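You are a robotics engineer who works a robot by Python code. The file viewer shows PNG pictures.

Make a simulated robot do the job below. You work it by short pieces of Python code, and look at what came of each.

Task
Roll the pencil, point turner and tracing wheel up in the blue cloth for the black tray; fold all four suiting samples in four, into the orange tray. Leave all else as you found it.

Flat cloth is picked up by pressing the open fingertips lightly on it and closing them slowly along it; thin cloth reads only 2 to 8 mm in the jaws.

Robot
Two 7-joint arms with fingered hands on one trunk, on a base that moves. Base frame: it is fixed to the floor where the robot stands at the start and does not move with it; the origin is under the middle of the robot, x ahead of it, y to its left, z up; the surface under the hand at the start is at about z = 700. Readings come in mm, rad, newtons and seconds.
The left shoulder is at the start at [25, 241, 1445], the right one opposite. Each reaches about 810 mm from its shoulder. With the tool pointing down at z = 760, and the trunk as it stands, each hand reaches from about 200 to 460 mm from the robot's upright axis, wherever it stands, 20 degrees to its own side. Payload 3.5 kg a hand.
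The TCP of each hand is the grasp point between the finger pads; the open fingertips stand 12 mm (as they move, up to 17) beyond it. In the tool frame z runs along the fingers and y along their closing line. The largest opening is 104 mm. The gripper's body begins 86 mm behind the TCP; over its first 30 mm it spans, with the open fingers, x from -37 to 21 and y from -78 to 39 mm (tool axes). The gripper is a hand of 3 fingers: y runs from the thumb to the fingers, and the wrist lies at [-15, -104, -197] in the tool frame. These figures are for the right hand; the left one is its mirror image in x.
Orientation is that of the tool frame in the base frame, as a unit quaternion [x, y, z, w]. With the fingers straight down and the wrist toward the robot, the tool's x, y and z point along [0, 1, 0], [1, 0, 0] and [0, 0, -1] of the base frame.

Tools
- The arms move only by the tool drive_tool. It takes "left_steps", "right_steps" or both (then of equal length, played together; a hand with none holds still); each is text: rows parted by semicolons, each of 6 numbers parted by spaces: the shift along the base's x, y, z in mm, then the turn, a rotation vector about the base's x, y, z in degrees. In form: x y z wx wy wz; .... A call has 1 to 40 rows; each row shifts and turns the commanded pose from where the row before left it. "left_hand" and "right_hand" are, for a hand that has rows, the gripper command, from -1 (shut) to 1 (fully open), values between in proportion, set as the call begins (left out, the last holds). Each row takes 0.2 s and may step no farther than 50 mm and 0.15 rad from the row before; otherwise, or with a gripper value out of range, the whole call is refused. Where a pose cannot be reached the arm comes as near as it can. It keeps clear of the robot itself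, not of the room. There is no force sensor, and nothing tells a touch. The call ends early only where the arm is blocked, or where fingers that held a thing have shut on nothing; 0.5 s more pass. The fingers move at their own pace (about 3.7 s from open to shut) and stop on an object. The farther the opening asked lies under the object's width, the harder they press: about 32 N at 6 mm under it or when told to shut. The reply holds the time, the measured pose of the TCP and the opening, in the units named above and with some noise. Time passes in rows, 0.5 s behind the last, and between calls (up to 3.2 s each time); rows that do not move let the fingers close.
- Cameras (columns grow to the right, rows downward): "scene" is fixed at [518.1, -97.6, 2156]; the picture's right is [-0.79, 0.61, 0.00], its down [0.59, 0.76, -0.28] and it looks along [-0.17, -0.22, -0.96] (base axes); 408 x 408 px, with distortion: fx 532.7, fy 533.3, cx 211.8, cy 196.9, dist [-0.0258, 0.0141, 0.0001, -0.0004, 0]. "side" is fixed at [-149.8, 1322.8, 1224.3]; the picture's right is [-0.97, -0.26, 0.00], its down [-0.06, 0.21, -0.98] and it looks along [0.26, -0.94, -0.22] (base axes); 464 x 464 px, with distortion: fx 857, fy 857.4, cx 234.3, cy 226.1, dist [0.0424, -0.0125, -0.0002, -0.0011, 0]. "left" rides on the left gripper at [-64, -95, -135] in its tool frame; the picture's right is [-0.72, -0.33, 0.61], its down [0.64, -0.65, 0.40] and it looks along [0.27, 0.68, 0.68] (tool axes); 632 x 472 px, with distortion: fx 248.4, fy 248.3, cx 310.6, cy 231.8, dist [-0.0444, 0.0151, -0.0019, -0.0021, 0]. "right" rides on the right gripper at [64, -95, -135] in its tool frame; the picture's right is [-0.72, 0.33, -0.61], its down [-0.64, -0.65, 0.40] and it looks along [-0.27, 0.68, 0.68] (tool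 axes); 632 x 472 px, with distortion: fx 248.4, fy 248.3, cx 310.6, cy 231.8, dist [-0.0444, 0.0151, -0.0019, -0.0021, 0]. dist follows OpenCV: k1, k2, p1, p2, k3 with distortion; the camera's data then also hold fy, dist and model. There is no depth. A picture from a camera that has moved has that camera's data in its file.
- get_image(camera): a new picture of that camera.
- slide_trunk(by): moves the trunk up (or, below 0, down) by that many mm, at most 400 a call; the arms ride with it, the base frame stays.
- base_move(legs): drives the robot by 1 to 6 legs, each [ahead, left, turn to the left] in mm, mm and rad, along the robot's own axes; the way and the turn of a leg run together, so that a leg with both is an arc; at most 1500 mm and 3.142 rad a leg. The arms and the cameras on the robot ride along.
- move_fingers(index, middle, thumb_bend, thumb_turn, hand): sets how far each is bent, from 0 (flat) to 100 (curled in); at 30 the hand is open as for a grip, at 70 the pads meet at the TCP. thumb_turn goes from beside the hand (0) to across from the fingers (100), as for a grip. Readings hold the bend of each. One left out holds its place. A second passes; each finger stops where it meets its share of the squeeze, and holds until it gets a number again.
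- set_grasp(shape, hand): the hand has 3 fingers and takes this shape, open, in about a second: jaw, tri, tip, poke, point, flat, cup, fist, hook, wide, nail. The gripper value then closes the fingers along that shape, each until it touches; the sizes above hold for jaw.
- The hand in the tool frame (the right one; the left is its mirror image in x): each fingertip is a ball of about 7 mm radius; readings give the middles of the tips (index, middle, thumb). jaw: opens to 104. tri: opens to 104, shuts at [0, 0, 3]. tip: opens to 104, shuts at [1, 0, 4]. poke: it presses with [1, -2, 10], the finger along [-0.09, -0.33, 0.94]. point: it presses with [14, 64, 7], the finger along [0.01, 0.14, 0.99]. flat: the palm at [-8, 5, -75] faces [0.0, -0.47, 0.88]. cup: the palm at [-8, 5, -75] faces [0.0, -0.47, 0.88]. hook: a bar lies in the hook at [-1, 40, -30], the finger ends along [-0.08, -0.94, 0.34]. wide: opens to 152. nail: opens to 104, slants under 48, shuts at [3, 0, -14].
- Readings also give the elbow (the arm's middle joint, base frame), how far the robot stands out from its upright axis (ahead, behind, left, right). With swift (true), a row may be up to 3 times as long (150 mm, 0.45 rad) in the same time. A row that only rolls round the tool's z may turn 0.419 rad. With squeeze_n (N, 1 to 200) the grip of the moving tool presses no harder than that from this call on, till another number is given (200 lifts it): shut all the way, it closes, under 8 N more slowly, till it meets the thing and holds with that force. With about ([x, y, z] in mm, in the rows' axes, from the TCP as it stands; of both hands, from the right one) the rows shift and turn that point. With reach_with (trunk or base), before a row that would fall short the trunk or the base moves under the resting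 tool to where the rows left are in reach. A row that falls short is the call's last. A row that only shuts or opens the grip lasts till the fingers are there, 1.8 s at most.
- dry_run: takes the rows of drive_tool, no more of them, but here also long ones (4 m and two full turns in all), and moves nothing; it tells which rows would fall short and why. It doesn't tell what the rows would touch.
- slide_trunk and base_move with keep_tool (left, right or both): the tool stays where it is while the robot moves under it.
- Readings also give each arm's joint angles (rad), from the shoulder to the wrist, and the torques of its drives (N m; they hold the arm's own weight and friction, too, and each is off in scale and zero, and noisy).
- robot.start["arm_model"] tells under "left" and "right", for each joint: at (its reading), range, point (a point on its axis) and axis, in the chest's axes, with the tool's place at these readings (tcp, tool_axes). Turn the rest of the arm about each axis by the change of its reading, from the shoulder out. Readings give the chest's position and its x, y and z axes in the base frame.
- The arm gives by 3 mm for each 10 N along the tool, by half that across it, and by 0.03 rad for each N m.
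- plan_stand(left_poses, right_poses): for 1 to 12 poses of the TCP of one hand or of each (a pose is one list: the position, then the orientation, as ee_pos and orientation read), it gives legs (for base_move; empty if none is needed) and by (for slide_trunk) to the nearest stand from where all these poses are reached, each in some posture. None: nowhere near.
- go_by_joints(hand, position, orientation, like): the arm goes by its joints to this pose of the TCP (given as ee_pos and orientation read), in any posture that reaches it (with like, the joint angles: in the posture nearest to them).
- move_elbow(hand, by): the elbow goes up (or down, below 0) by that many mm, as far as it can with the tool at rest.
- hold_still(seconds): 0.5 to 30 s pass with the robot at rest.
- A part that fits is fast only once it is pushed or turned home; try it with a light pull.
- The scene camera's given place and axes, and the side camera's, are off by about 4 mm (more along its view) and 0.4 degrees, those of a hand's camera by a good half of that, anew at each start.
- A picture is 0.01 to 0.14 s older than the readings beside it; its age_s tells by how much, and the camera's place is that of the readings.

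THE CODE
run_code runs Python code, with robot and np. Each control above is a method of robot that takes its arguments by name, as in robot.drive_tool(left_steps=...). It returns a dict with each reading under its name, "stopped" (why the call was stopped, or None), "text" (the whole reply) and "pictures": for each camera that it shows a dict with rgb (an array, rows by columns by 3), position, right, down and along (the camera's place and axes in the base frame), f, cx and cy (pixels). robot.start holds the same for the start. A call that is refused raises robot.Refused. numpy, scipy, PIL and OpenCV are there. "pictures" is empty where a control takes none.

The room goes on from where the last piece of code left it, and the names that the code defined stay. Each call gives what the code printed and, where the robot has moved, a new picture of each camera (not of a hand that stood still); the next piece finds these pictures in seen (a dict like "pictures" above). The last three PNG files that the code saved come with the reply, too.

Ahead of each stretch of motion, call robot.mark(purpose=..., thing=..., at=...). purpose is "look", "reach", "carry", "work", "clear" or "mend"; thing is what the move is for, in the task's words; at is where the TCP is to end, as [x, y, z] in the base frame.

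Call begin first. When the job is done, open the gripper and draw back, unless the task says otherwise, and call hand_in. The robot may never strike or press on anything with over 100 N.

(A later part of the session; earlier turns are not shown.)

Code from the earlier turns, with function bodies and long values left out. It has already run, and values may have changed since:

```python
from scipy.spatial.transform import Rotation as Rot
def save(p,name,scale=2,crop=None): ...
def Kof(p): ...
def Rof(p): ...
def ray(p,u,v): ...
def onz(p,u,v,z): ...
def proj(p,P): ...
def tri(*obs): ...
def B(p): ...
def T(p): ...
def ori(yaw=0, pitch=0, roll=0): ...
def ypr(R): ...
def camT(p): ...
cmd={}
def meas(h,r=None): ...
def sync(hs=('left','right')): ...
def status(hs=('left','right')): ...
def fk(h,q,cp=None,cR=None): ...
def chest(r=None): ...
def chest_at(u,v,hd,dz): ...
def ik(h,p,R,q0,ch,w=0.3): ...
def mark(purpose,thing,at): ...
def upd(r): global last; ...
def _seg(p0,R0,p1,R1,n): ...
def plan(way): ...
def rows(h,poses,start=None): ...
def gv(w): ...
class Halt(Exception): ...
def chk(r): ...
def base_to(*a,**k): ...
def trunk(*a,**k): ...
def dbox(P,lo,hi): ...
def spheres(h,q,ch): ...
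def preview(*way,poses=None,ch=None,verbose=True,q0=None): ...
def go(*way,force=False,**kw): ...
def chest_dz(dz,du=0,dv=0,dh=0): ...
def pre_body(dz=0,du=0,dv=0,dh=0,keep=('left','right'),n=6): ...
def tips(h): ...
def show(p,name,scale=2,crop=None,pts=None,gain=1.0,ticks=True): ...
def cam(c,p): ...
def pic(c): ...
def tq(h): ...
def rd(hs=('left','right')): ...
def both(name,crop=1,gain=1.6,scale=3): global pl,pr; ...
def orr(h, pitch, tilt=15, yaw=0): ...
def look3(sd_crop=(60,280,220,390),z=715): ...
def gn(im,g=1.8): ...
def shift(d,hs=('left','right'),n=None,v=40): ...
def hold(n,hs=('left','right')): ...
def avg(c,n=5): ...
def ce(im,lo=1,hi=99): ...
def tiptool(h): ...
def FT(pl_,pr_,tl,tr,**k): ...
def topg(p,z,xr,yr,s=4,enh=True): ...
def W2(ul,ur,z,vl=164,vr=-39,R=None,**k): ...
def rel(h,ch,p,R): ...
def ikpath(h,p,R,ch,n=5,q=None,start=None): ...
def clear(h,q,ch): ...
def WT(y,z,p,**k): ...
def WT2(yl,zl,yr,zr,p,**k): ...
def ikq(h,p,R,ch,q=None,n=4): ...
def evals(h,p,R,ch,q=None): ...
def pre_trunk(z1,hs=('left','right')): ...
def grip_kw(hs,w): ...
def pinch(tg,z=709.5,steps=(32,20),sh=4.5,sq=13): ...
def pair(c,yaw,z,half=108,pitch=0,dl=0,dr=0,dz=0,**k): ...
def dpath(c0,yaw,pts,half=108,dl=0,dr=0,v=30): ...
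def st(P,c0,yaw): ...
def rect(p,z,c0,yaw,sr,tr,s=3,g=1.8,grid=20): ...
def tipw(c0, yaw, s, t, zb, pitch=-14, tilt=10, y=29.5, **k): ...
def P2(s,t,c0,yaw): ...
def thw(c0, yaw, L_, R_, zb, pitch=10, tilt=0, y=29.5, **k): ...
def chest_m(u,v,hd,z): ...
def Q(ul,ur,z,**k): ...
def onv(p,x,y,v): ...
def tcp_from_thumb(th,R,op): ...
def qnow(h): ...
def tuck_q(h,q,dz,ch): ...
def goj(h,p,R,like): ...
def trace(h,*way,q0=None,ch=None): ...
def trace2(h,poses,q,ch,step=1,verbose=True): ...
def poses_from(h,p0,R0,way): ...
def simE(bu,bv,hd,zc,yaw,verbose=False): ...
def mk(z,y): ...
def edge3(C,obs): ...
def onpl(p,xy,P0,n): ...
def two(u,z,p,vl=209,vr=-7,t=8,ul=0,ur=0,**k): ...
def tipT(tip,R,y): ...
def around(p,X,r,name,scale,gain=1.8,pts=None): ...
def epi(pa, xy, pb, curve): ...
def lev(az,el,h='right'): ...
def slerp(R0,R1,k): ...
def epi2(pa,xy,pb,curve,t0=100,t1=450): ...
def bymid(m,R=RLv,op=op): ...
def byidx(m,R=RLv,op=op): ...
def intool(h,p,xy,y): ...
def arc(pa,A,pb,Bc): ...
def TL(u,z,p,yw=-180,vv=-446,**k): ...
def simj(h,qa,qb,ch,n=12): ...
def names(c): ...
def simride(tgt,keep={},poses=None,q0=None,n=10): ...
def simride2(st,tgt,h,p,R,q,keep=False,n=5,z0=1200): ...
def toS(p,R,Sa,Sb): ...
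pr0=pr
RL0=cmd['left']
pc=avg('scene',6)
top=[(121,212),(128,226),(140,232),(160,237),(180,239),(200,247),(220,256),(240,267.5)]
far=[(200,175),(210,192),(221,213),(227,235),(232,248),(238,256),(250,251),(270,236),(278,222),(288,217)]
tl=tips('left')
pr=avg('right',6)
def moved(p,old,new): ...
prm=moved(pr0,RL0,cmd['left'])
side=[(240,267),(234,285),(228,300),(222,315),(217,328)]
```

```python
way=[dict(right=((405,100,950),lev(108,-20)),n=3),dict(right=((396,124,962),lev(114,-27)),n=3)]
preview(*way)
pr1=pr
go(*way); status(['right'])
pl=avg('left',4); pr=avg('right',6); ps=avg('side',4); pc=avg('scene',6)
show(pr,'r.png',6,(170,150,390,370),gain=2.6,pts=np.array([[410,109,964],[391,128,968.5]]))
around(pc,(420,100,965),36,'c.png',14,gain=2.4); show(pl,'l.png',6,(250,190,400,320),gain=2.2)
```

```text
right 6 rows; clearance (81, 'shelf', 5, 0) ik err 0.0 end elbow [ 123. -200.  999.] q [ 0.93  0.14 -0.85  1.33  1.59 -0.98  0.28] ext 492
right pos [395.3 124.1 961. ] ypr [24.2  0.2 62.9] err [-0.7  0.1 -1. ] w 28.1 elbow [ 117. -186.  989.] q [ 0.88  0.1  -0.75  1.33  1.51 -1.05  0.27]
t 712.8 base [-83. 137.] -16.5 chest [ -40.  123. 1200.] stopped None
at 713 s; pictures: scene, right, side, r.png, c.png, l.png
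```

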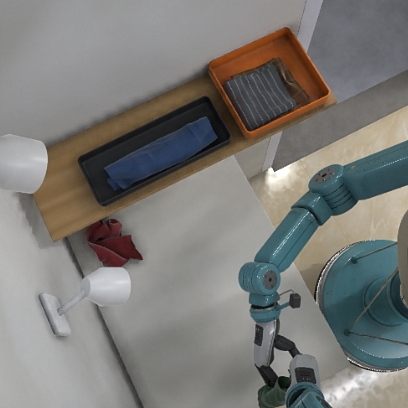

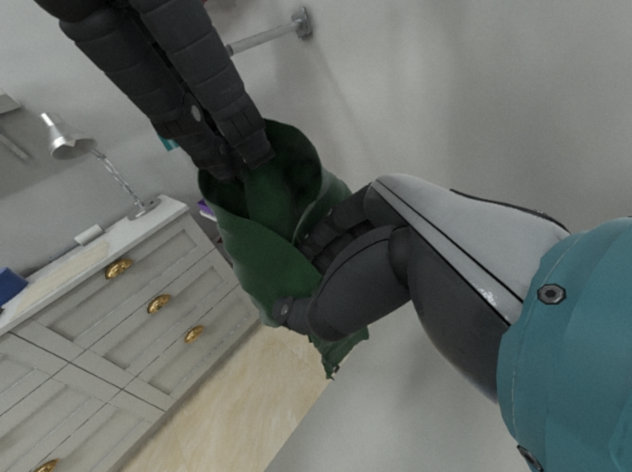

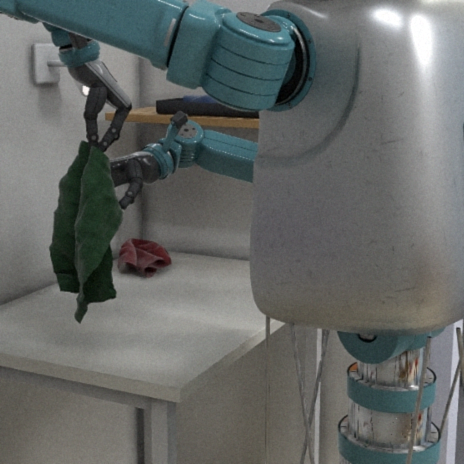

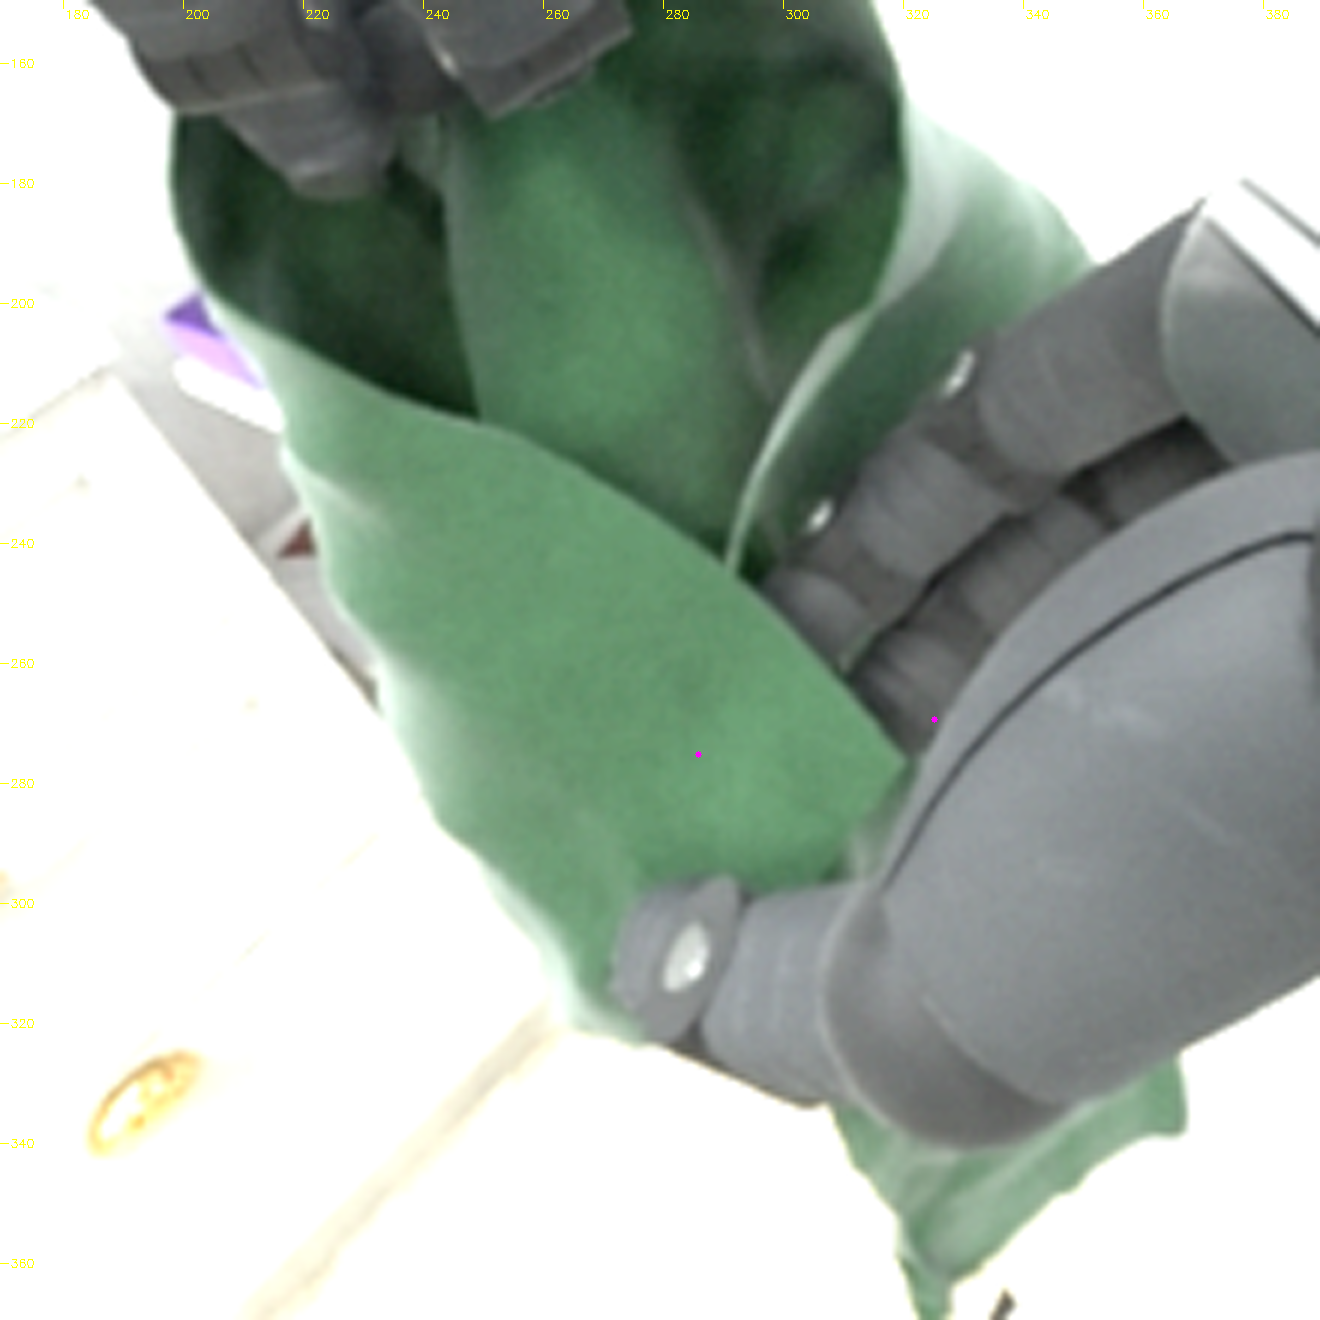

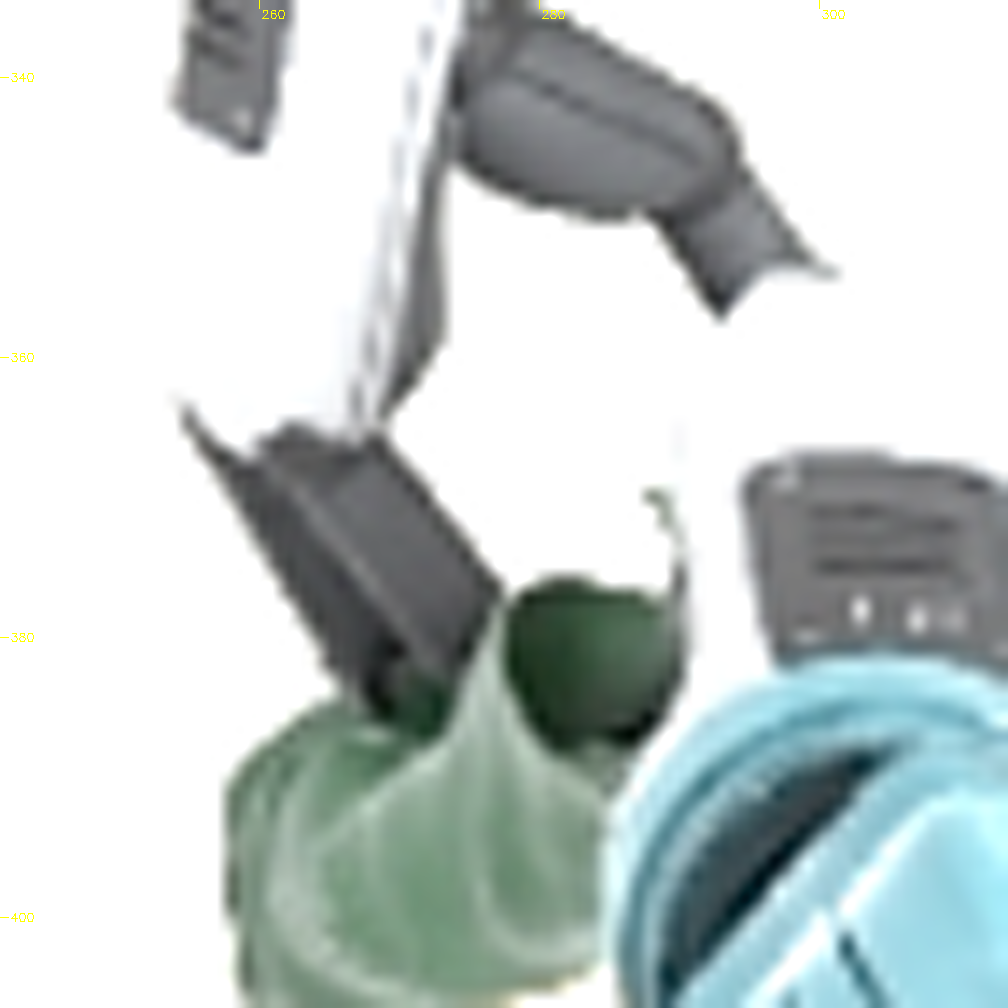

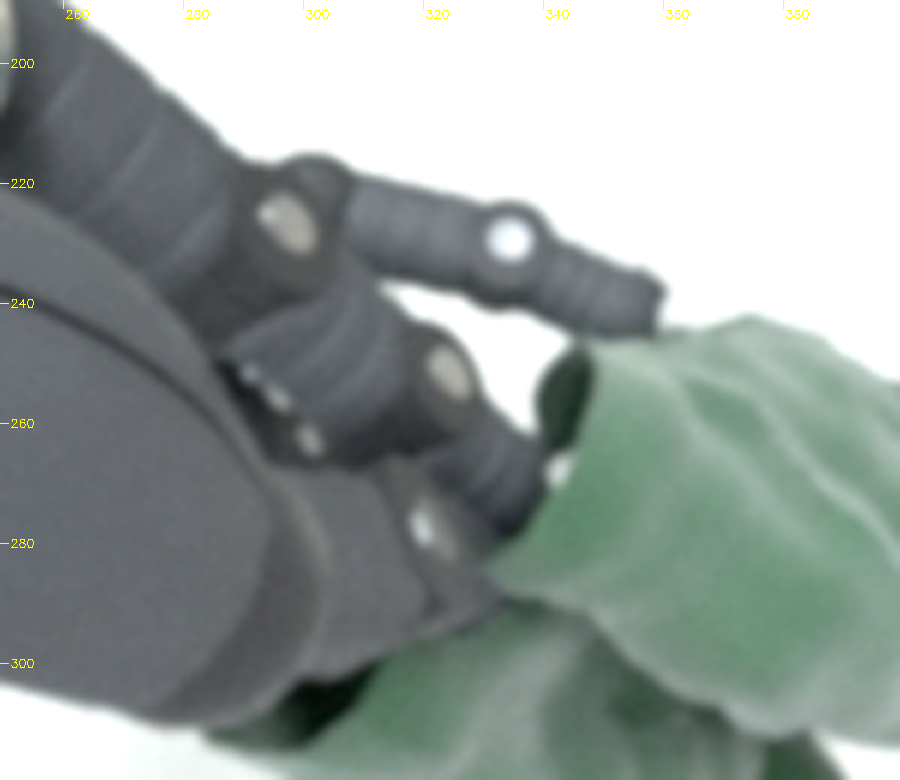

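```python
for xy in [(320.5,277),(310,290),(310,261),(293,245),(270,230)]:
    print(xy,[intool('right',pr,xy,y).round(1) for y in (0,5,10)])
print(tri((pr,320.5,277),(pc,288.5,370)))
for xy in [(312,202),(300,216),(293,235),(291,244)]:
    print(xy,[intool('right',pr,xy,y).round(1) for y in (10,20,30)], epi2(pr,xy,pc,[(277,379),(279,376.5),(283,375.5),(288,377),(290,378)],100,260))
print(tiptool('right'))
show(pr,'r.png',14,(270,190,350,300),gain=3)
```

```text
(320.5, 277) [array([ -5.3,   0. , -18.5]), array([ -9.1,   5. , -12.2]), array([-12.8,  10. ,  -5.9])]
(310, 290) [array([-12.3,   0. ,   0.6]), array([-16.4,   5. ,   7.9]), array([-20.6,  10. ,  15.2])]
(310, 261) [array([  9.1,   0. , -24. ]), array([  6.1,   5. , -18. ]), array([  3.1,  10. , -12.1])]
(293, 245) [array([ 24.4,   0. , -25.2]), array([ 22.2,   5. , -19.3]), array([ 20.1,  10. , -13.4])]
(270, 230) [array([ 40.5,   0. , -22. ]), array([ 39.2,   5. , -16. ]), array([37.9, 10. , -9.9])]
(array([401.2, 106.6, 966.2]), [1.5, 1.5])
(312, 202) [array([ 35.7,  10. , -51.3]), array([ 32.9,  20. , -43.2]), array([ 30.1,  30. , -35. ])] (array([ 420.5,  107.3, 1012.3]), 0.0, array([282.8, 375.6]))
(300, 216) [array([ 33.4,  10. , -37.5]), array([ 30.3,  20. , -27.9]), array([ 27.3,  30. , -18.4])] (array([ 413.2,  114.1, 1006.1]), 0.1, array([287.1, 376.7]))
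(293, 235) [array([ 26. ,  10. , -20.9]), array([22.2, 20. , -9.8]), array([18.5, 30. ,  1.3])] (array([406.6, 120.9, 994.4]), 0.8, array([290., 378.]))
(291, 244) [array([ 21.5,  10. , -12.8]), array([17.3, 20. , -0.9]), array([13.1, 30. , 11. ])] (array([403.3, 123. , 988.8]), 2.3, array([290., 378.]))
[[  6.7  20.5   4. ]
 [-10.7  20.3   4.2]
 [  0.5 -20.6   2.7]]
at 713 s; pictures: r.png
```

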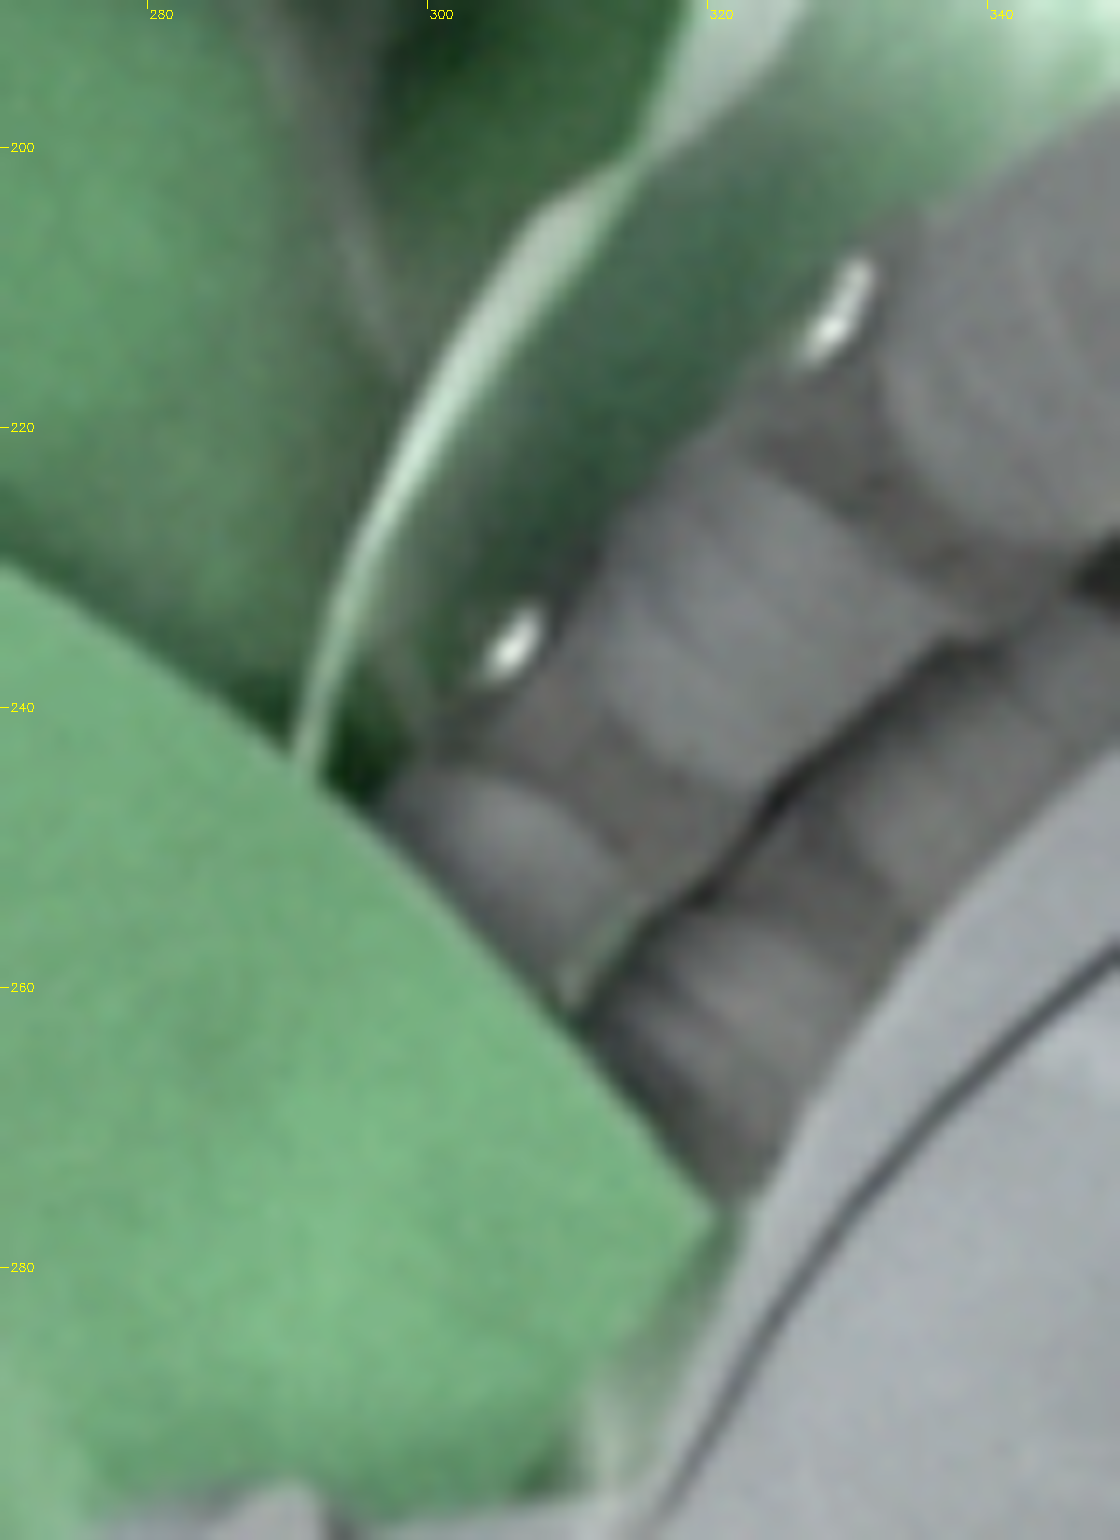

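```python
P,R_=cmd['right']
go(dict(right=(P+R_.apply([1,-9,2]),R_),n=2),dict(right=(P+R_.apply([14,-9,4]),R_),n=2),R=20); status(['right'])
pr=avg('right',6); pc=avg('scene',6); pl=avg('left',4)
show(pr,'r.png',8,(230,170,370,350),gain=3)
around(pc,(420,100,965),30,'c.png',14,gain=2.4)
```

```text
right pos [383.8 129.8 971.8] ypr [24.1  0.1 62.9] err [ 0.   0.4 -0.9] w 20.8 elbow [ 113. -191.  986.] q [ 0.86  0.12 -0.76  1.42  1.48 -1.05  0.35]
t 715.6 base [-83. 137.] -16.5 chest [ -40.  123. 1200.] stopped None
at 716 s; pictures: scene, right, side, r.png, c.png
```

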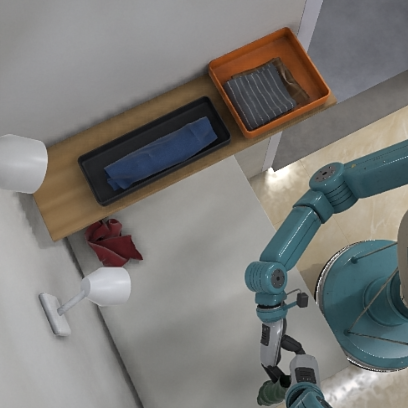

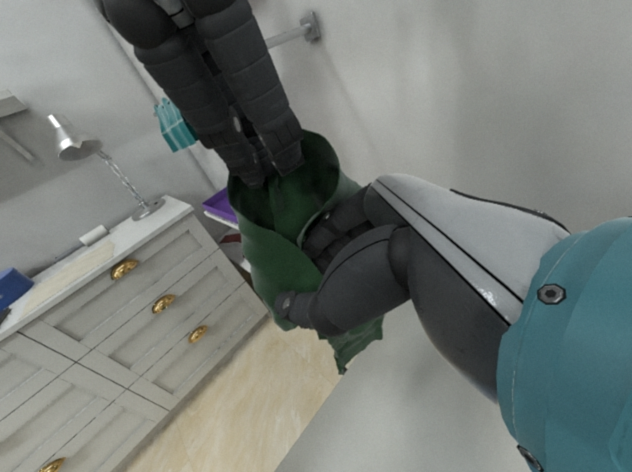

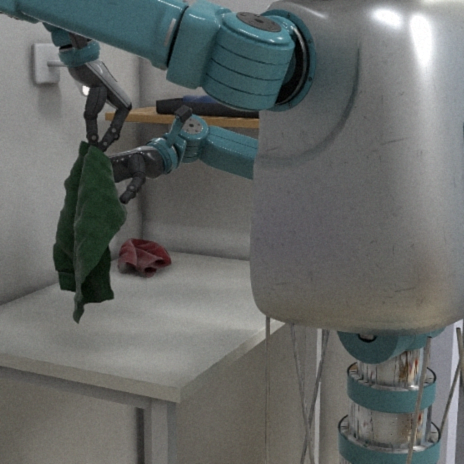

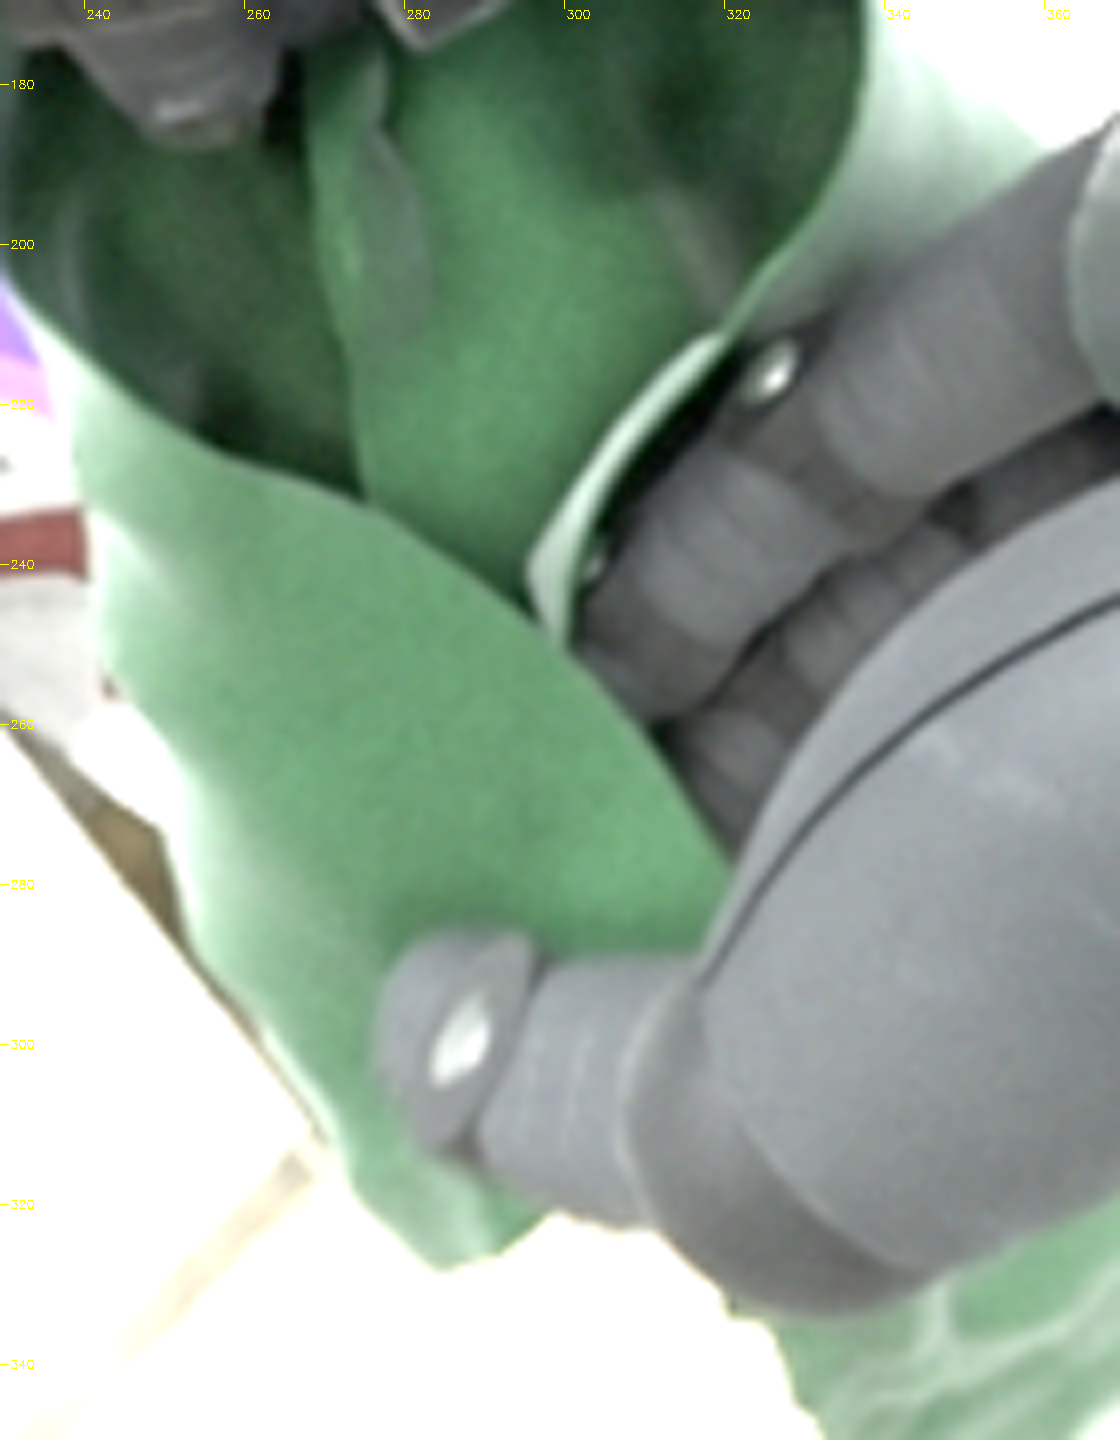

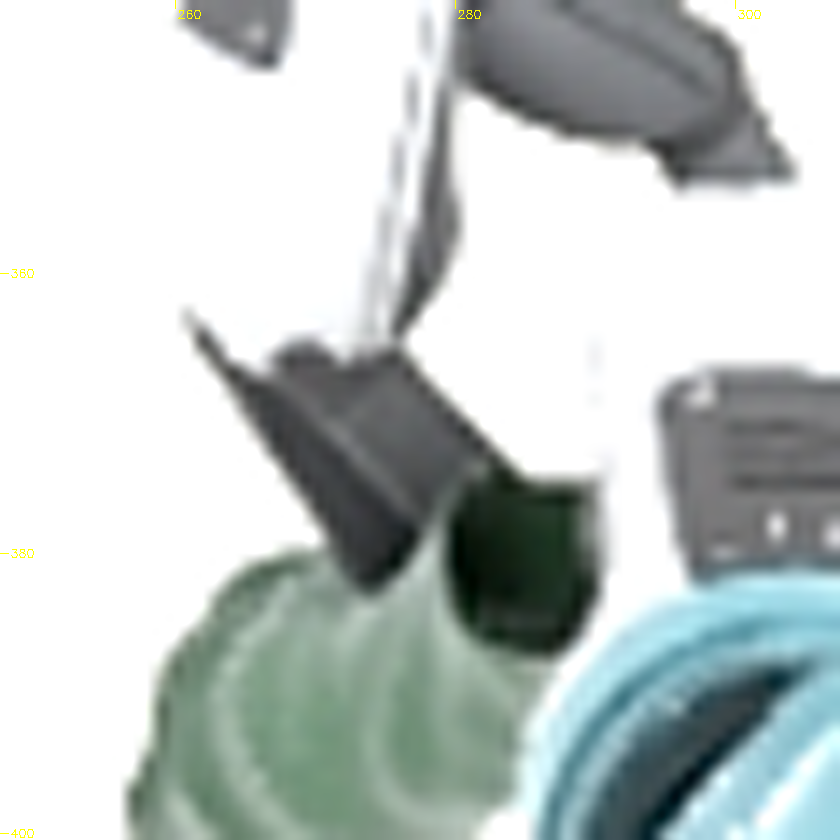

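```python
for xy in [(321,278),(310,261),(298,248),(276,232)]:
    print(xy,[intool('right',pr,xy,y).round(1) for y in (2,6,10)])
for xy in [(295,240),(299,250),(305,225),(318,211)]:
    print('far',xy,[intool('right',pr,xy,y).round(1) for y in (10,14,20)])
print(tiptool('right'))
P,R_=meas('right')
show(pr,'r.png',14,(270,200,350,300),gain=3,pts=np.array([P+R_.apply(t) for t in list(tiptool('right'))+[[0,0,0]]]))
```

```text
(321, 278) [array([ -7.6,   2. , -15. ]), array([-10.6,   6. ,  -9.9]), array([-13.7,  10. ,  -4.9])]
(310, 261) [array([  8. ,   2. , -21.1]), array([  5.7,   6. , -16.3]), array([  3.3,  10. , -11.5])]
(298, 248) [array([ 20.2,   2. , -23.2]), array([ 18.3,   6. , -18.5]), array([ 16.5,  10. , -13.8])]
(276, 232) [array([ 36.9,   2. , -21.2]), array([ 35.7,   6. , -16.4]), array([ 34.5,  10. , -11.7])]
far (295, 240) [array([ 22.5,  10. , -17.9]), array([ 20.9,  14. , -13.4]), array([18.4, 20. , -6.6])]
far (299, 250) [array([ 14.8,  10. , -12.9]), array([12.9, 14. , -8.1]), array([10., 20., -1.])]
far (305, 225) [array([ 27.2,  10. , -34.2]), array([ 25.7,  14. , -30.3]), array([ 23.6,  20. , -24.4])]
far (318, 211) [array([ 29.7,  10. , -49.1]), array([ 28.3,  14. , -45.8]), array([ 26.3,  20. , -40.7])]
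[[  5.5  13.9   3.3]
 [-11.2  16.3   3. ]
 [  1.1 -12.7   1.1]]
at 716 s; pictures: r.png
```

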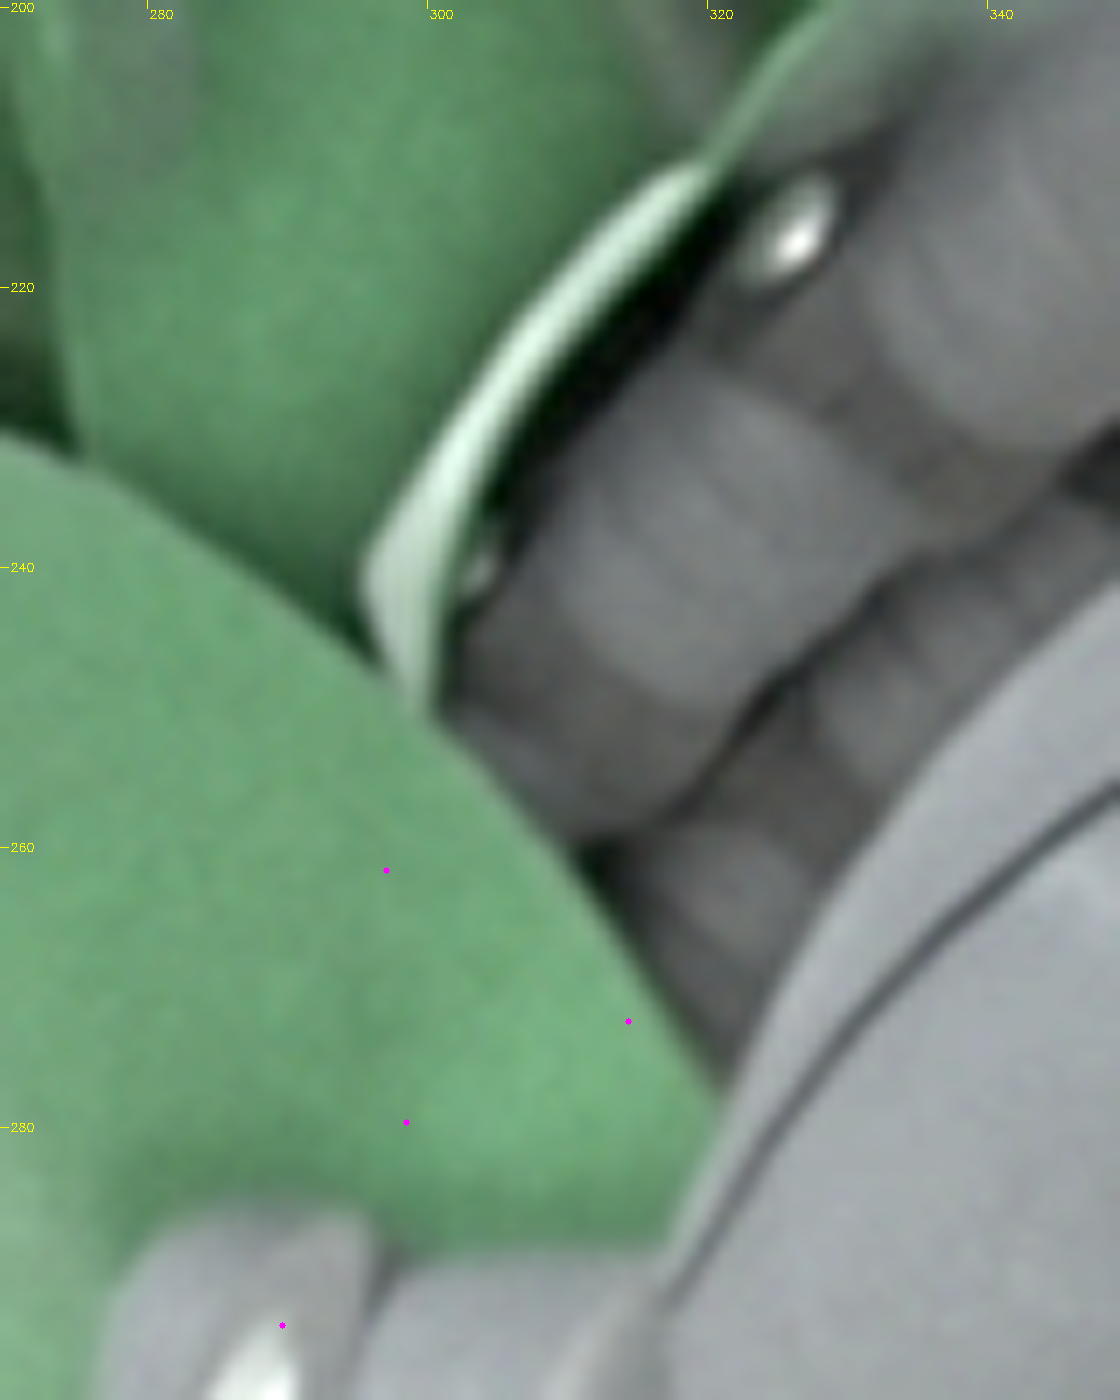

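```python
P,R_=cmd['right']
go(dict(right=(P+R_.apply([0,4,4]),R_),n=6),R=0,squeeze_n=13); status(['right'])
mark('work','green suiting sample',(400,75,1010))
go(dict(right=((385,100,975),lev(108,-33)),n=2),dict(right=((390,65,1000),lev(98,-50)),n=3)); status()
pr=avg('right',6); pc=avg('scene',4); pl=avg('left',4); ps=avg('side',4)
show(pr,'r.png',4,(130,100,410,400),gain=2.6)
around(ps,(400,100,930),120,'s.png',4,gain=2); show(pl,'l.png',4,(220,160,480,380),gain=2.2)
```

```text
right pos [386.2 134.4 970.1] ypr [24.1  0.1 62.9] err [ 0.2  0.1 -0.7] w 0.0 elbow [ 116. -186.  987.] q [ 0.87  0.1  -0.77  1.4   1.48 -1.04  0.34]
t 719.4 base [-83. 137.] -16.5 chest [ -40.  123. 1200.] stopped None
left pos [ 407.4  137.9 1049.4] ypr [-119.6  -17.8    0. ] err [-0.6 -2.1 -0.6] w 0.0 elbow [ 327.  419. 1293.] q [-1.03  2.54  1.23  1.64  2.16 -1.23 -0.9 ]
right pos [ 389.5   67.1 1001. ] ypr [ 8.   0.3 40.1] err [-0.5  2.1  1. ] w 0.0 elbow [ 113. -247. 1016.] q [ 0.98  0.3  -0.84  1.83  0.96 -1.18  0.9 ]
t 721.0 base [-83. 137.] -16.5 chest [ -40.  123. 1200.] stopped None
at 721 s; pictures: scene, right, side, r.png, s.png, l.png
```

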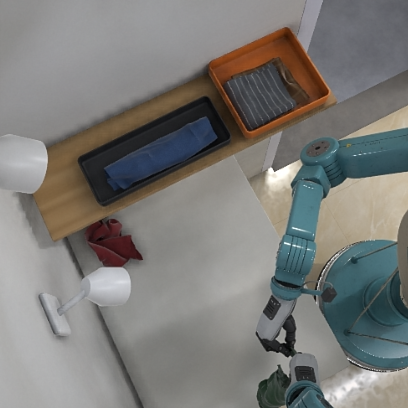

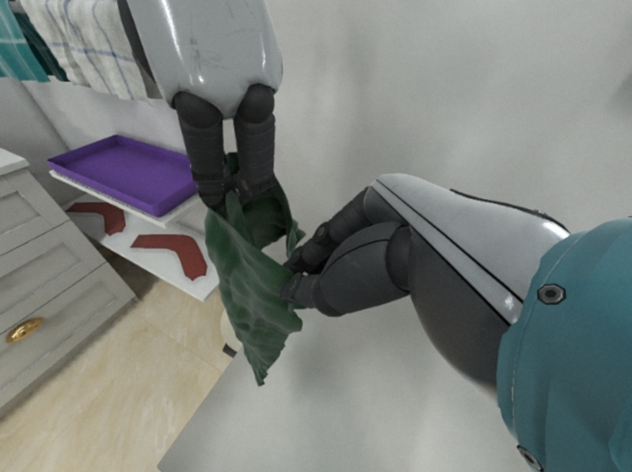

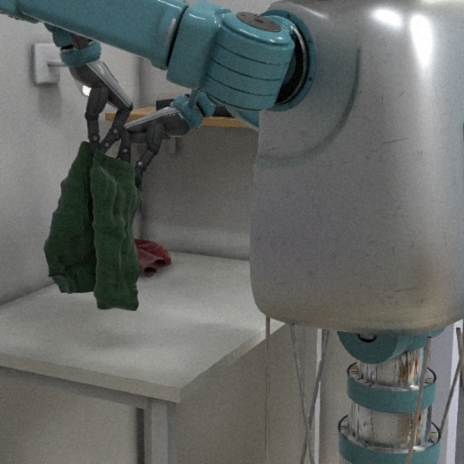

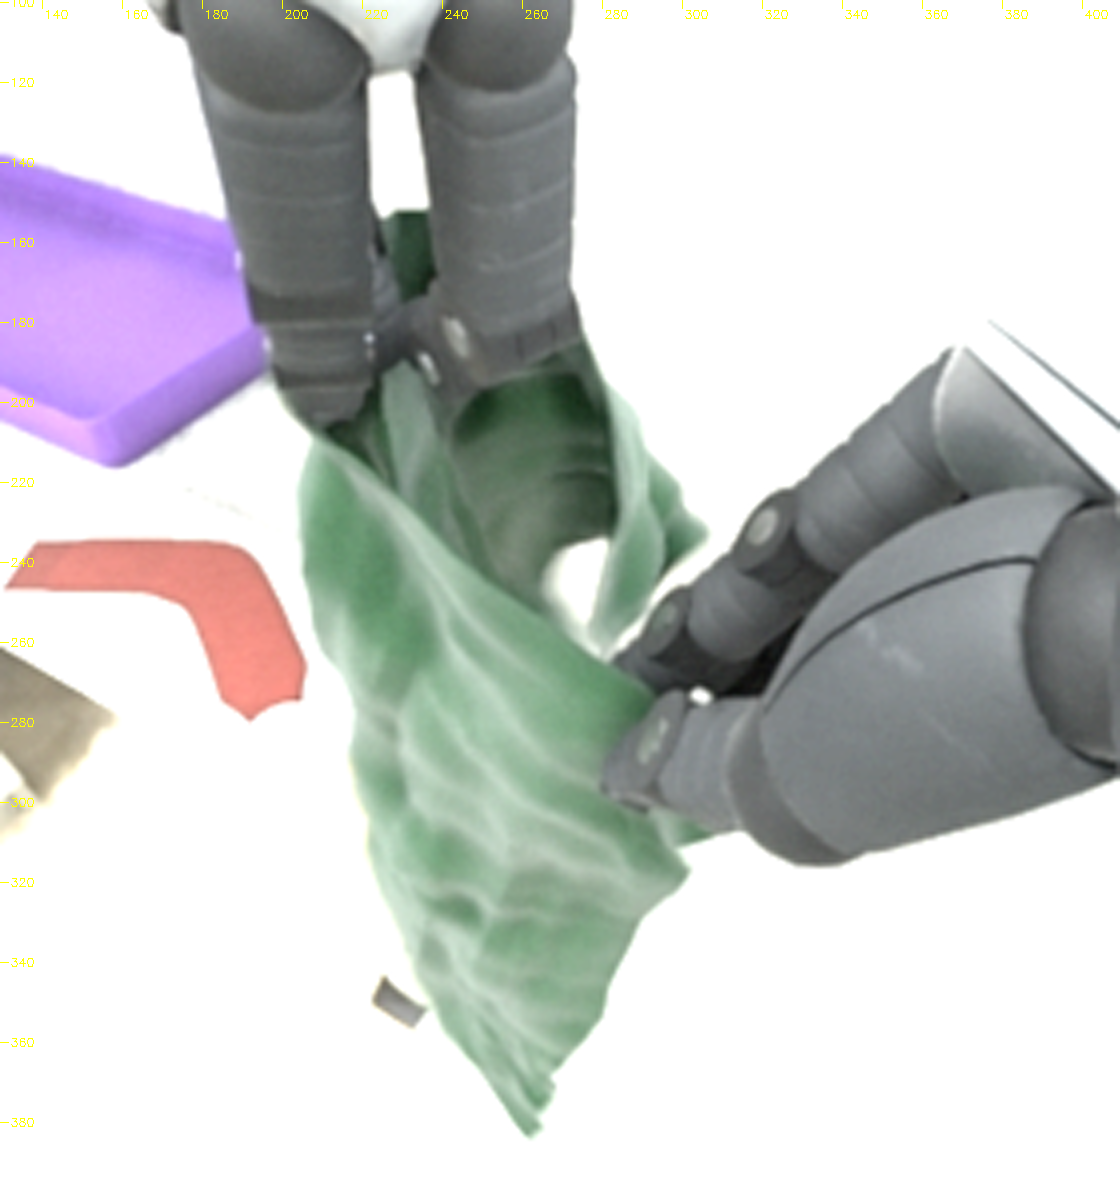

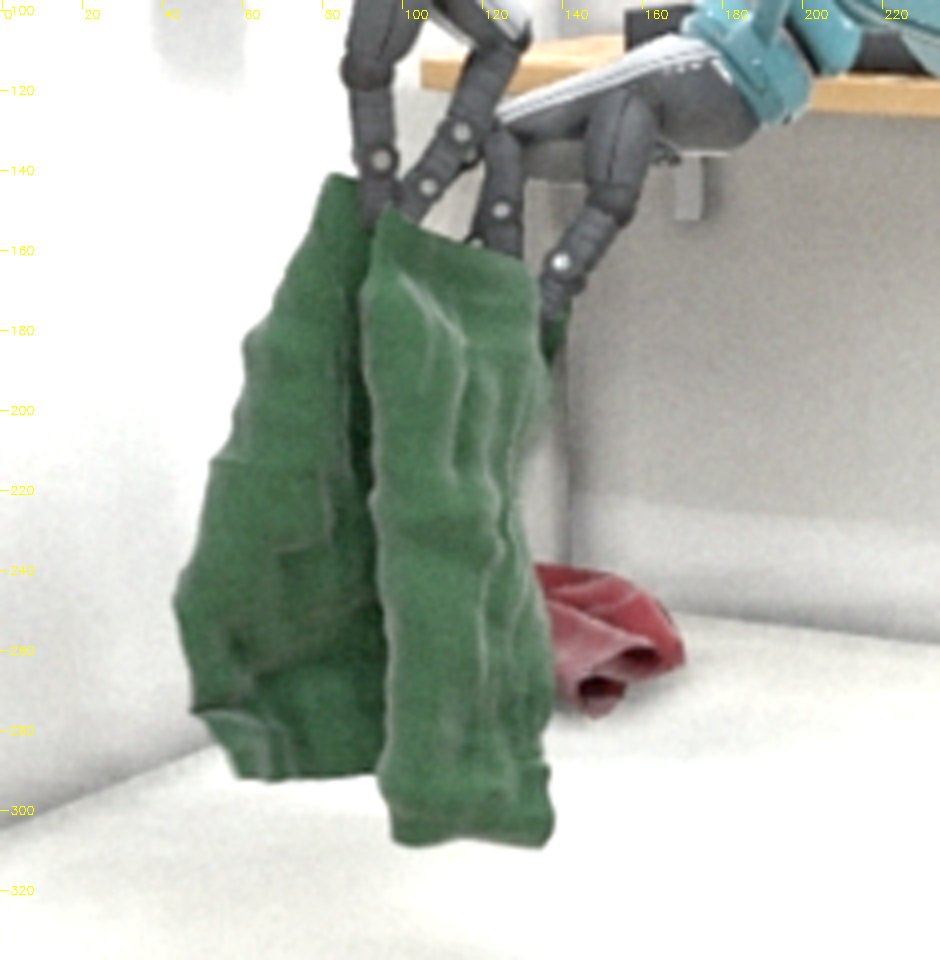

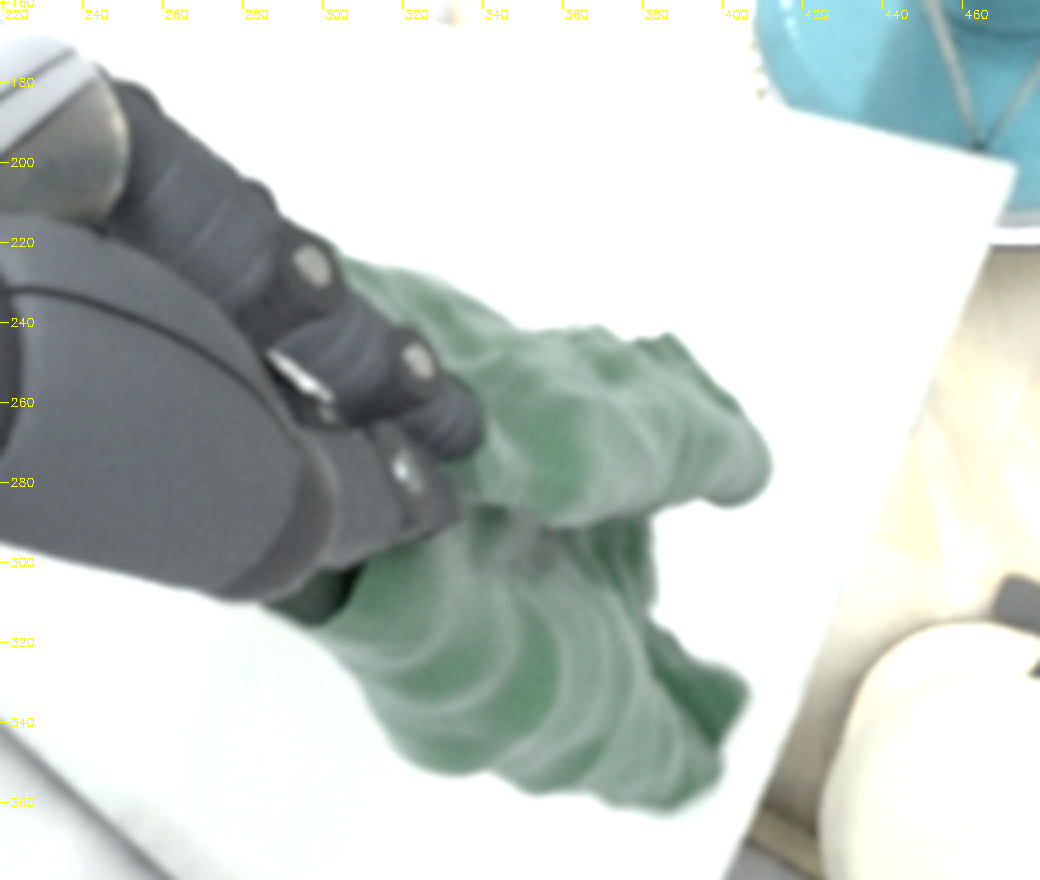

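```python
w1=[dict(left=((410,146,1045),orr('left',-16,12,-75)),right=((398,75,1018),lev(98,-58))),
    dict(left=((410,158,1035),orr('left',-15,30,-30)),right=((405,72,1055),orr('right',-15,10,15)))]
ql=trace('left',*w1); qr=trace('right',*w1)
o=plan(w1); print([round(np.linalg.norm(a[0]-b[0])) for a,b in zip(o['left'],o['right'])])
def handgap(o,ql,qr,ch=None):
    ch=ch or chest(); out=[]
    for a,b in zip(o['left'],o['right']):
        ql=ik('left',*a,ql,ch)[0]; qr=ik('right',*b,qr,ch)[0]
        A=spheres('left',ql,ch);Bq=spheres('right',qr,ch)
        D=np.linalg.norm(A[:,None,:3]-Bq[None,:,:3],axis=2)-A[:,None,3]-Bq[None,:,3]
        out.append((round(D.min()),)+tuple(int(i) for i in np.unravel_index(D.argmin(),D.shape)))
    return out
print(handgap(o,qnow('left'),qnow('right')))
```

```text
[ 408.  141. 1049.] [ 325.  423. 1294.] (258, 'wall', 11) [-1.02  2.53  1.21  1.64  2.17 -1.22 -0.8 ]
[ 409.  142. 1049.] [ 324.  427. 1294.] (255, 'wall', 11) [-1.01  2.51  1.19  1.64  2.18 -1.19 -0.7 ]
[ 409.  143. 1048.] [ 323.  430. 1294.] (253, 'wall', 11) [-1.01  2.5   1.18  1.64  2.18 -1.16 -0.6 ]
[ 409.  143. 1047.] [ 321.  435. 1295.] (251, 'wall', 11) [-1.    2.49  1.16  1.64  2.18 -1.14 -0.49]
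[ 409.  144. 1046.] [ 320.  439. 1295.] (250, 'wall', 11) [-0.99  2.48  1.14  1.65  2.18 -1.11 -0.38]
[ 410.  145. 1046.] [ 318.  443. 1297.] (250, 'wall', 11) [-0.98  2.46  1.12  1.66  2.18 -1.08 -0.26]
[ 410.  146. 1045.] [ 316.  448. 1298.] (251, 'wall', 11) [-0.97  2.45  1.1   1.68  2.17 -1.05 -0.15]
[ 410.  148. 1044.] [ 312.  457. 1297.] (251, 'wall', 11) [-0.96  2.41  1.08  1.7   2.17 -1.01 -0.05]
[ 410.  149. 1042.] [ 309.  467. 1296.] (253, 'wall', 11) [-0.94  2.38  1.05  1.73  2.16 -0.96  0.04]
[ 410.  150. 1041.] [ 304.  476. 1296.] (257, 'wall', 11) [-0.93  2.35  1.02  1.76  2.16 -0.91  0.14]
[ 410.  152. 1040.] [ 299.  485. 1296.] (261, 'wall', 11) [-0.91  2.32  0.99  1.8   2.14 -0.86  0.25]
[ 410.  154. 1039.] [ 294.  493. 1297.] (266, 'wall', 11) [-0.88  2.3   0.95  1.83  2.12 -0.81  0.36]
[ 410.  155. 1038.] [ 289.  500. 1299.] (269, 'wall', 14) [-0.85  2.27  0.9   1.87  2.1  -0.75  0.48]
[ 410.  156. 1036.] [ 283.  507. 1302.] (269, 'wall', 14) [-0.81  2.25  0.85  1.91  2.07 -0.69  0.61]
[ 410.  158. 1035.] [ 278.  512. 1307.] (269, 'wall', 14) [-0.77  2.24  0.78  1.95  2.04 -0.63  0.74]
[ 391.   66. 1003.] [ 117. -245. 1019.] (37, 'shelf', 5) [ 1.    0.29 -0.84  1.82  0.96 -1.21  0.9 ]
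[ 392.   68. 1005.] [ 121. -242. 1022.] (39, 'shelf', 5) [ 1.01  0.28 -0.85  1.82  0.95 -1.23  0.9 ]
[ 393.   69. 1008.] [ 125. -239. 1025.] (42, 'shelf', 5) [ 1.02  0.27 -0.85  1.82  0.93 -1.25  0.91]
[ 395.   71. 1010.] [ 129. -237. 1028.] (44, 'shelf', 5) [ 1.04  0.25 -0.85  1.82  0.92 -1.27  0.91]
[ 396.   72. 1013.] [ 133. -234. 1031.] (46, 'shelf', 5) [ 1.05  0.24 -0.86  1.81  0.91 -1.29  0.92]
[ 397.   74. 1015.] [ 137. -231. 1034.] (49, 'shelf', 5) [ 1.07  0.23 -0.86  1.81  0.9  -1.31  0.92]
[ 398.   75. 1018.] [ 141. -228. 1038.] (52, 'shelf', 5) [ 1.08  0.22 -0.87  1.8   0.89 -1.33  0.92]
[ 399.   75. 1023.] [ 151. -228. 1054.] (52, 'shelf', 5) [ 1.15  0.21 -0.9   1.76  0.93 -1.37  0.92]
[ 400.   74. 1027.] [ 161. -226. 1070.] (55, 'shelf', 5) [ 1.21  0.19 -0.93  1.72  0.97 -1.41  0.91]
[ 401.   74. 1032.] [ 170. -223. 1087.] (60, 'shelf', 5) [ 1.28  0.18 -0.97  1.68  1.01 -1.44  0.9 ]
[ 402.   74. 1036.] [ 178. -218. 1103.] (68, 'shelf', 5) [ 1.34  0.16 -1.    1.63  1.05 -1.47  0.88]
[ 402.   73. 1041.] [ 186. -213. 1120.] (76, 'otray', 5) [ 1.4   0.13 -1.03  1.58  1.09 -1.5   0.86]
[ 403.   73. 1046.] [ 192. -206. 1136.] (85, 'otray', 5) [ 1.46  0.11 -1.07  1.52  1.12 -1.52  0.83]
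[ 404.   72. 1050.] [ 197. -199. 1152.] (97, 'otray', 5) [ 1.51  0.08 -1.1   1.47  1.16 -1.55  0.81]
[ 405.   72. 1055.] [ 202. -190. 1168.] (110, 'otray', 5) [ 1.57  0.05 -1.14  1.4   1.2  -1.57  0.77]
[90, 87, 85, 83, 81, 79, 77, 77, 77, 78, 79, 81, 83, 86, 88]
[(53, 14, 14), (48, 14, 14), (43, 14, 14), (40, 14, 14), (38, 14, 14), (37, 14, 14), (37, 14, 14), (38, 14, 14), (39, 14, 14), (42, 14, 14), (45, 14, 14), (48, 14, 14), (52, 14, 14), (57, 14, 14), (60, 15, 15)]
at 721 s; pictures: none, as the robot has not moved
```

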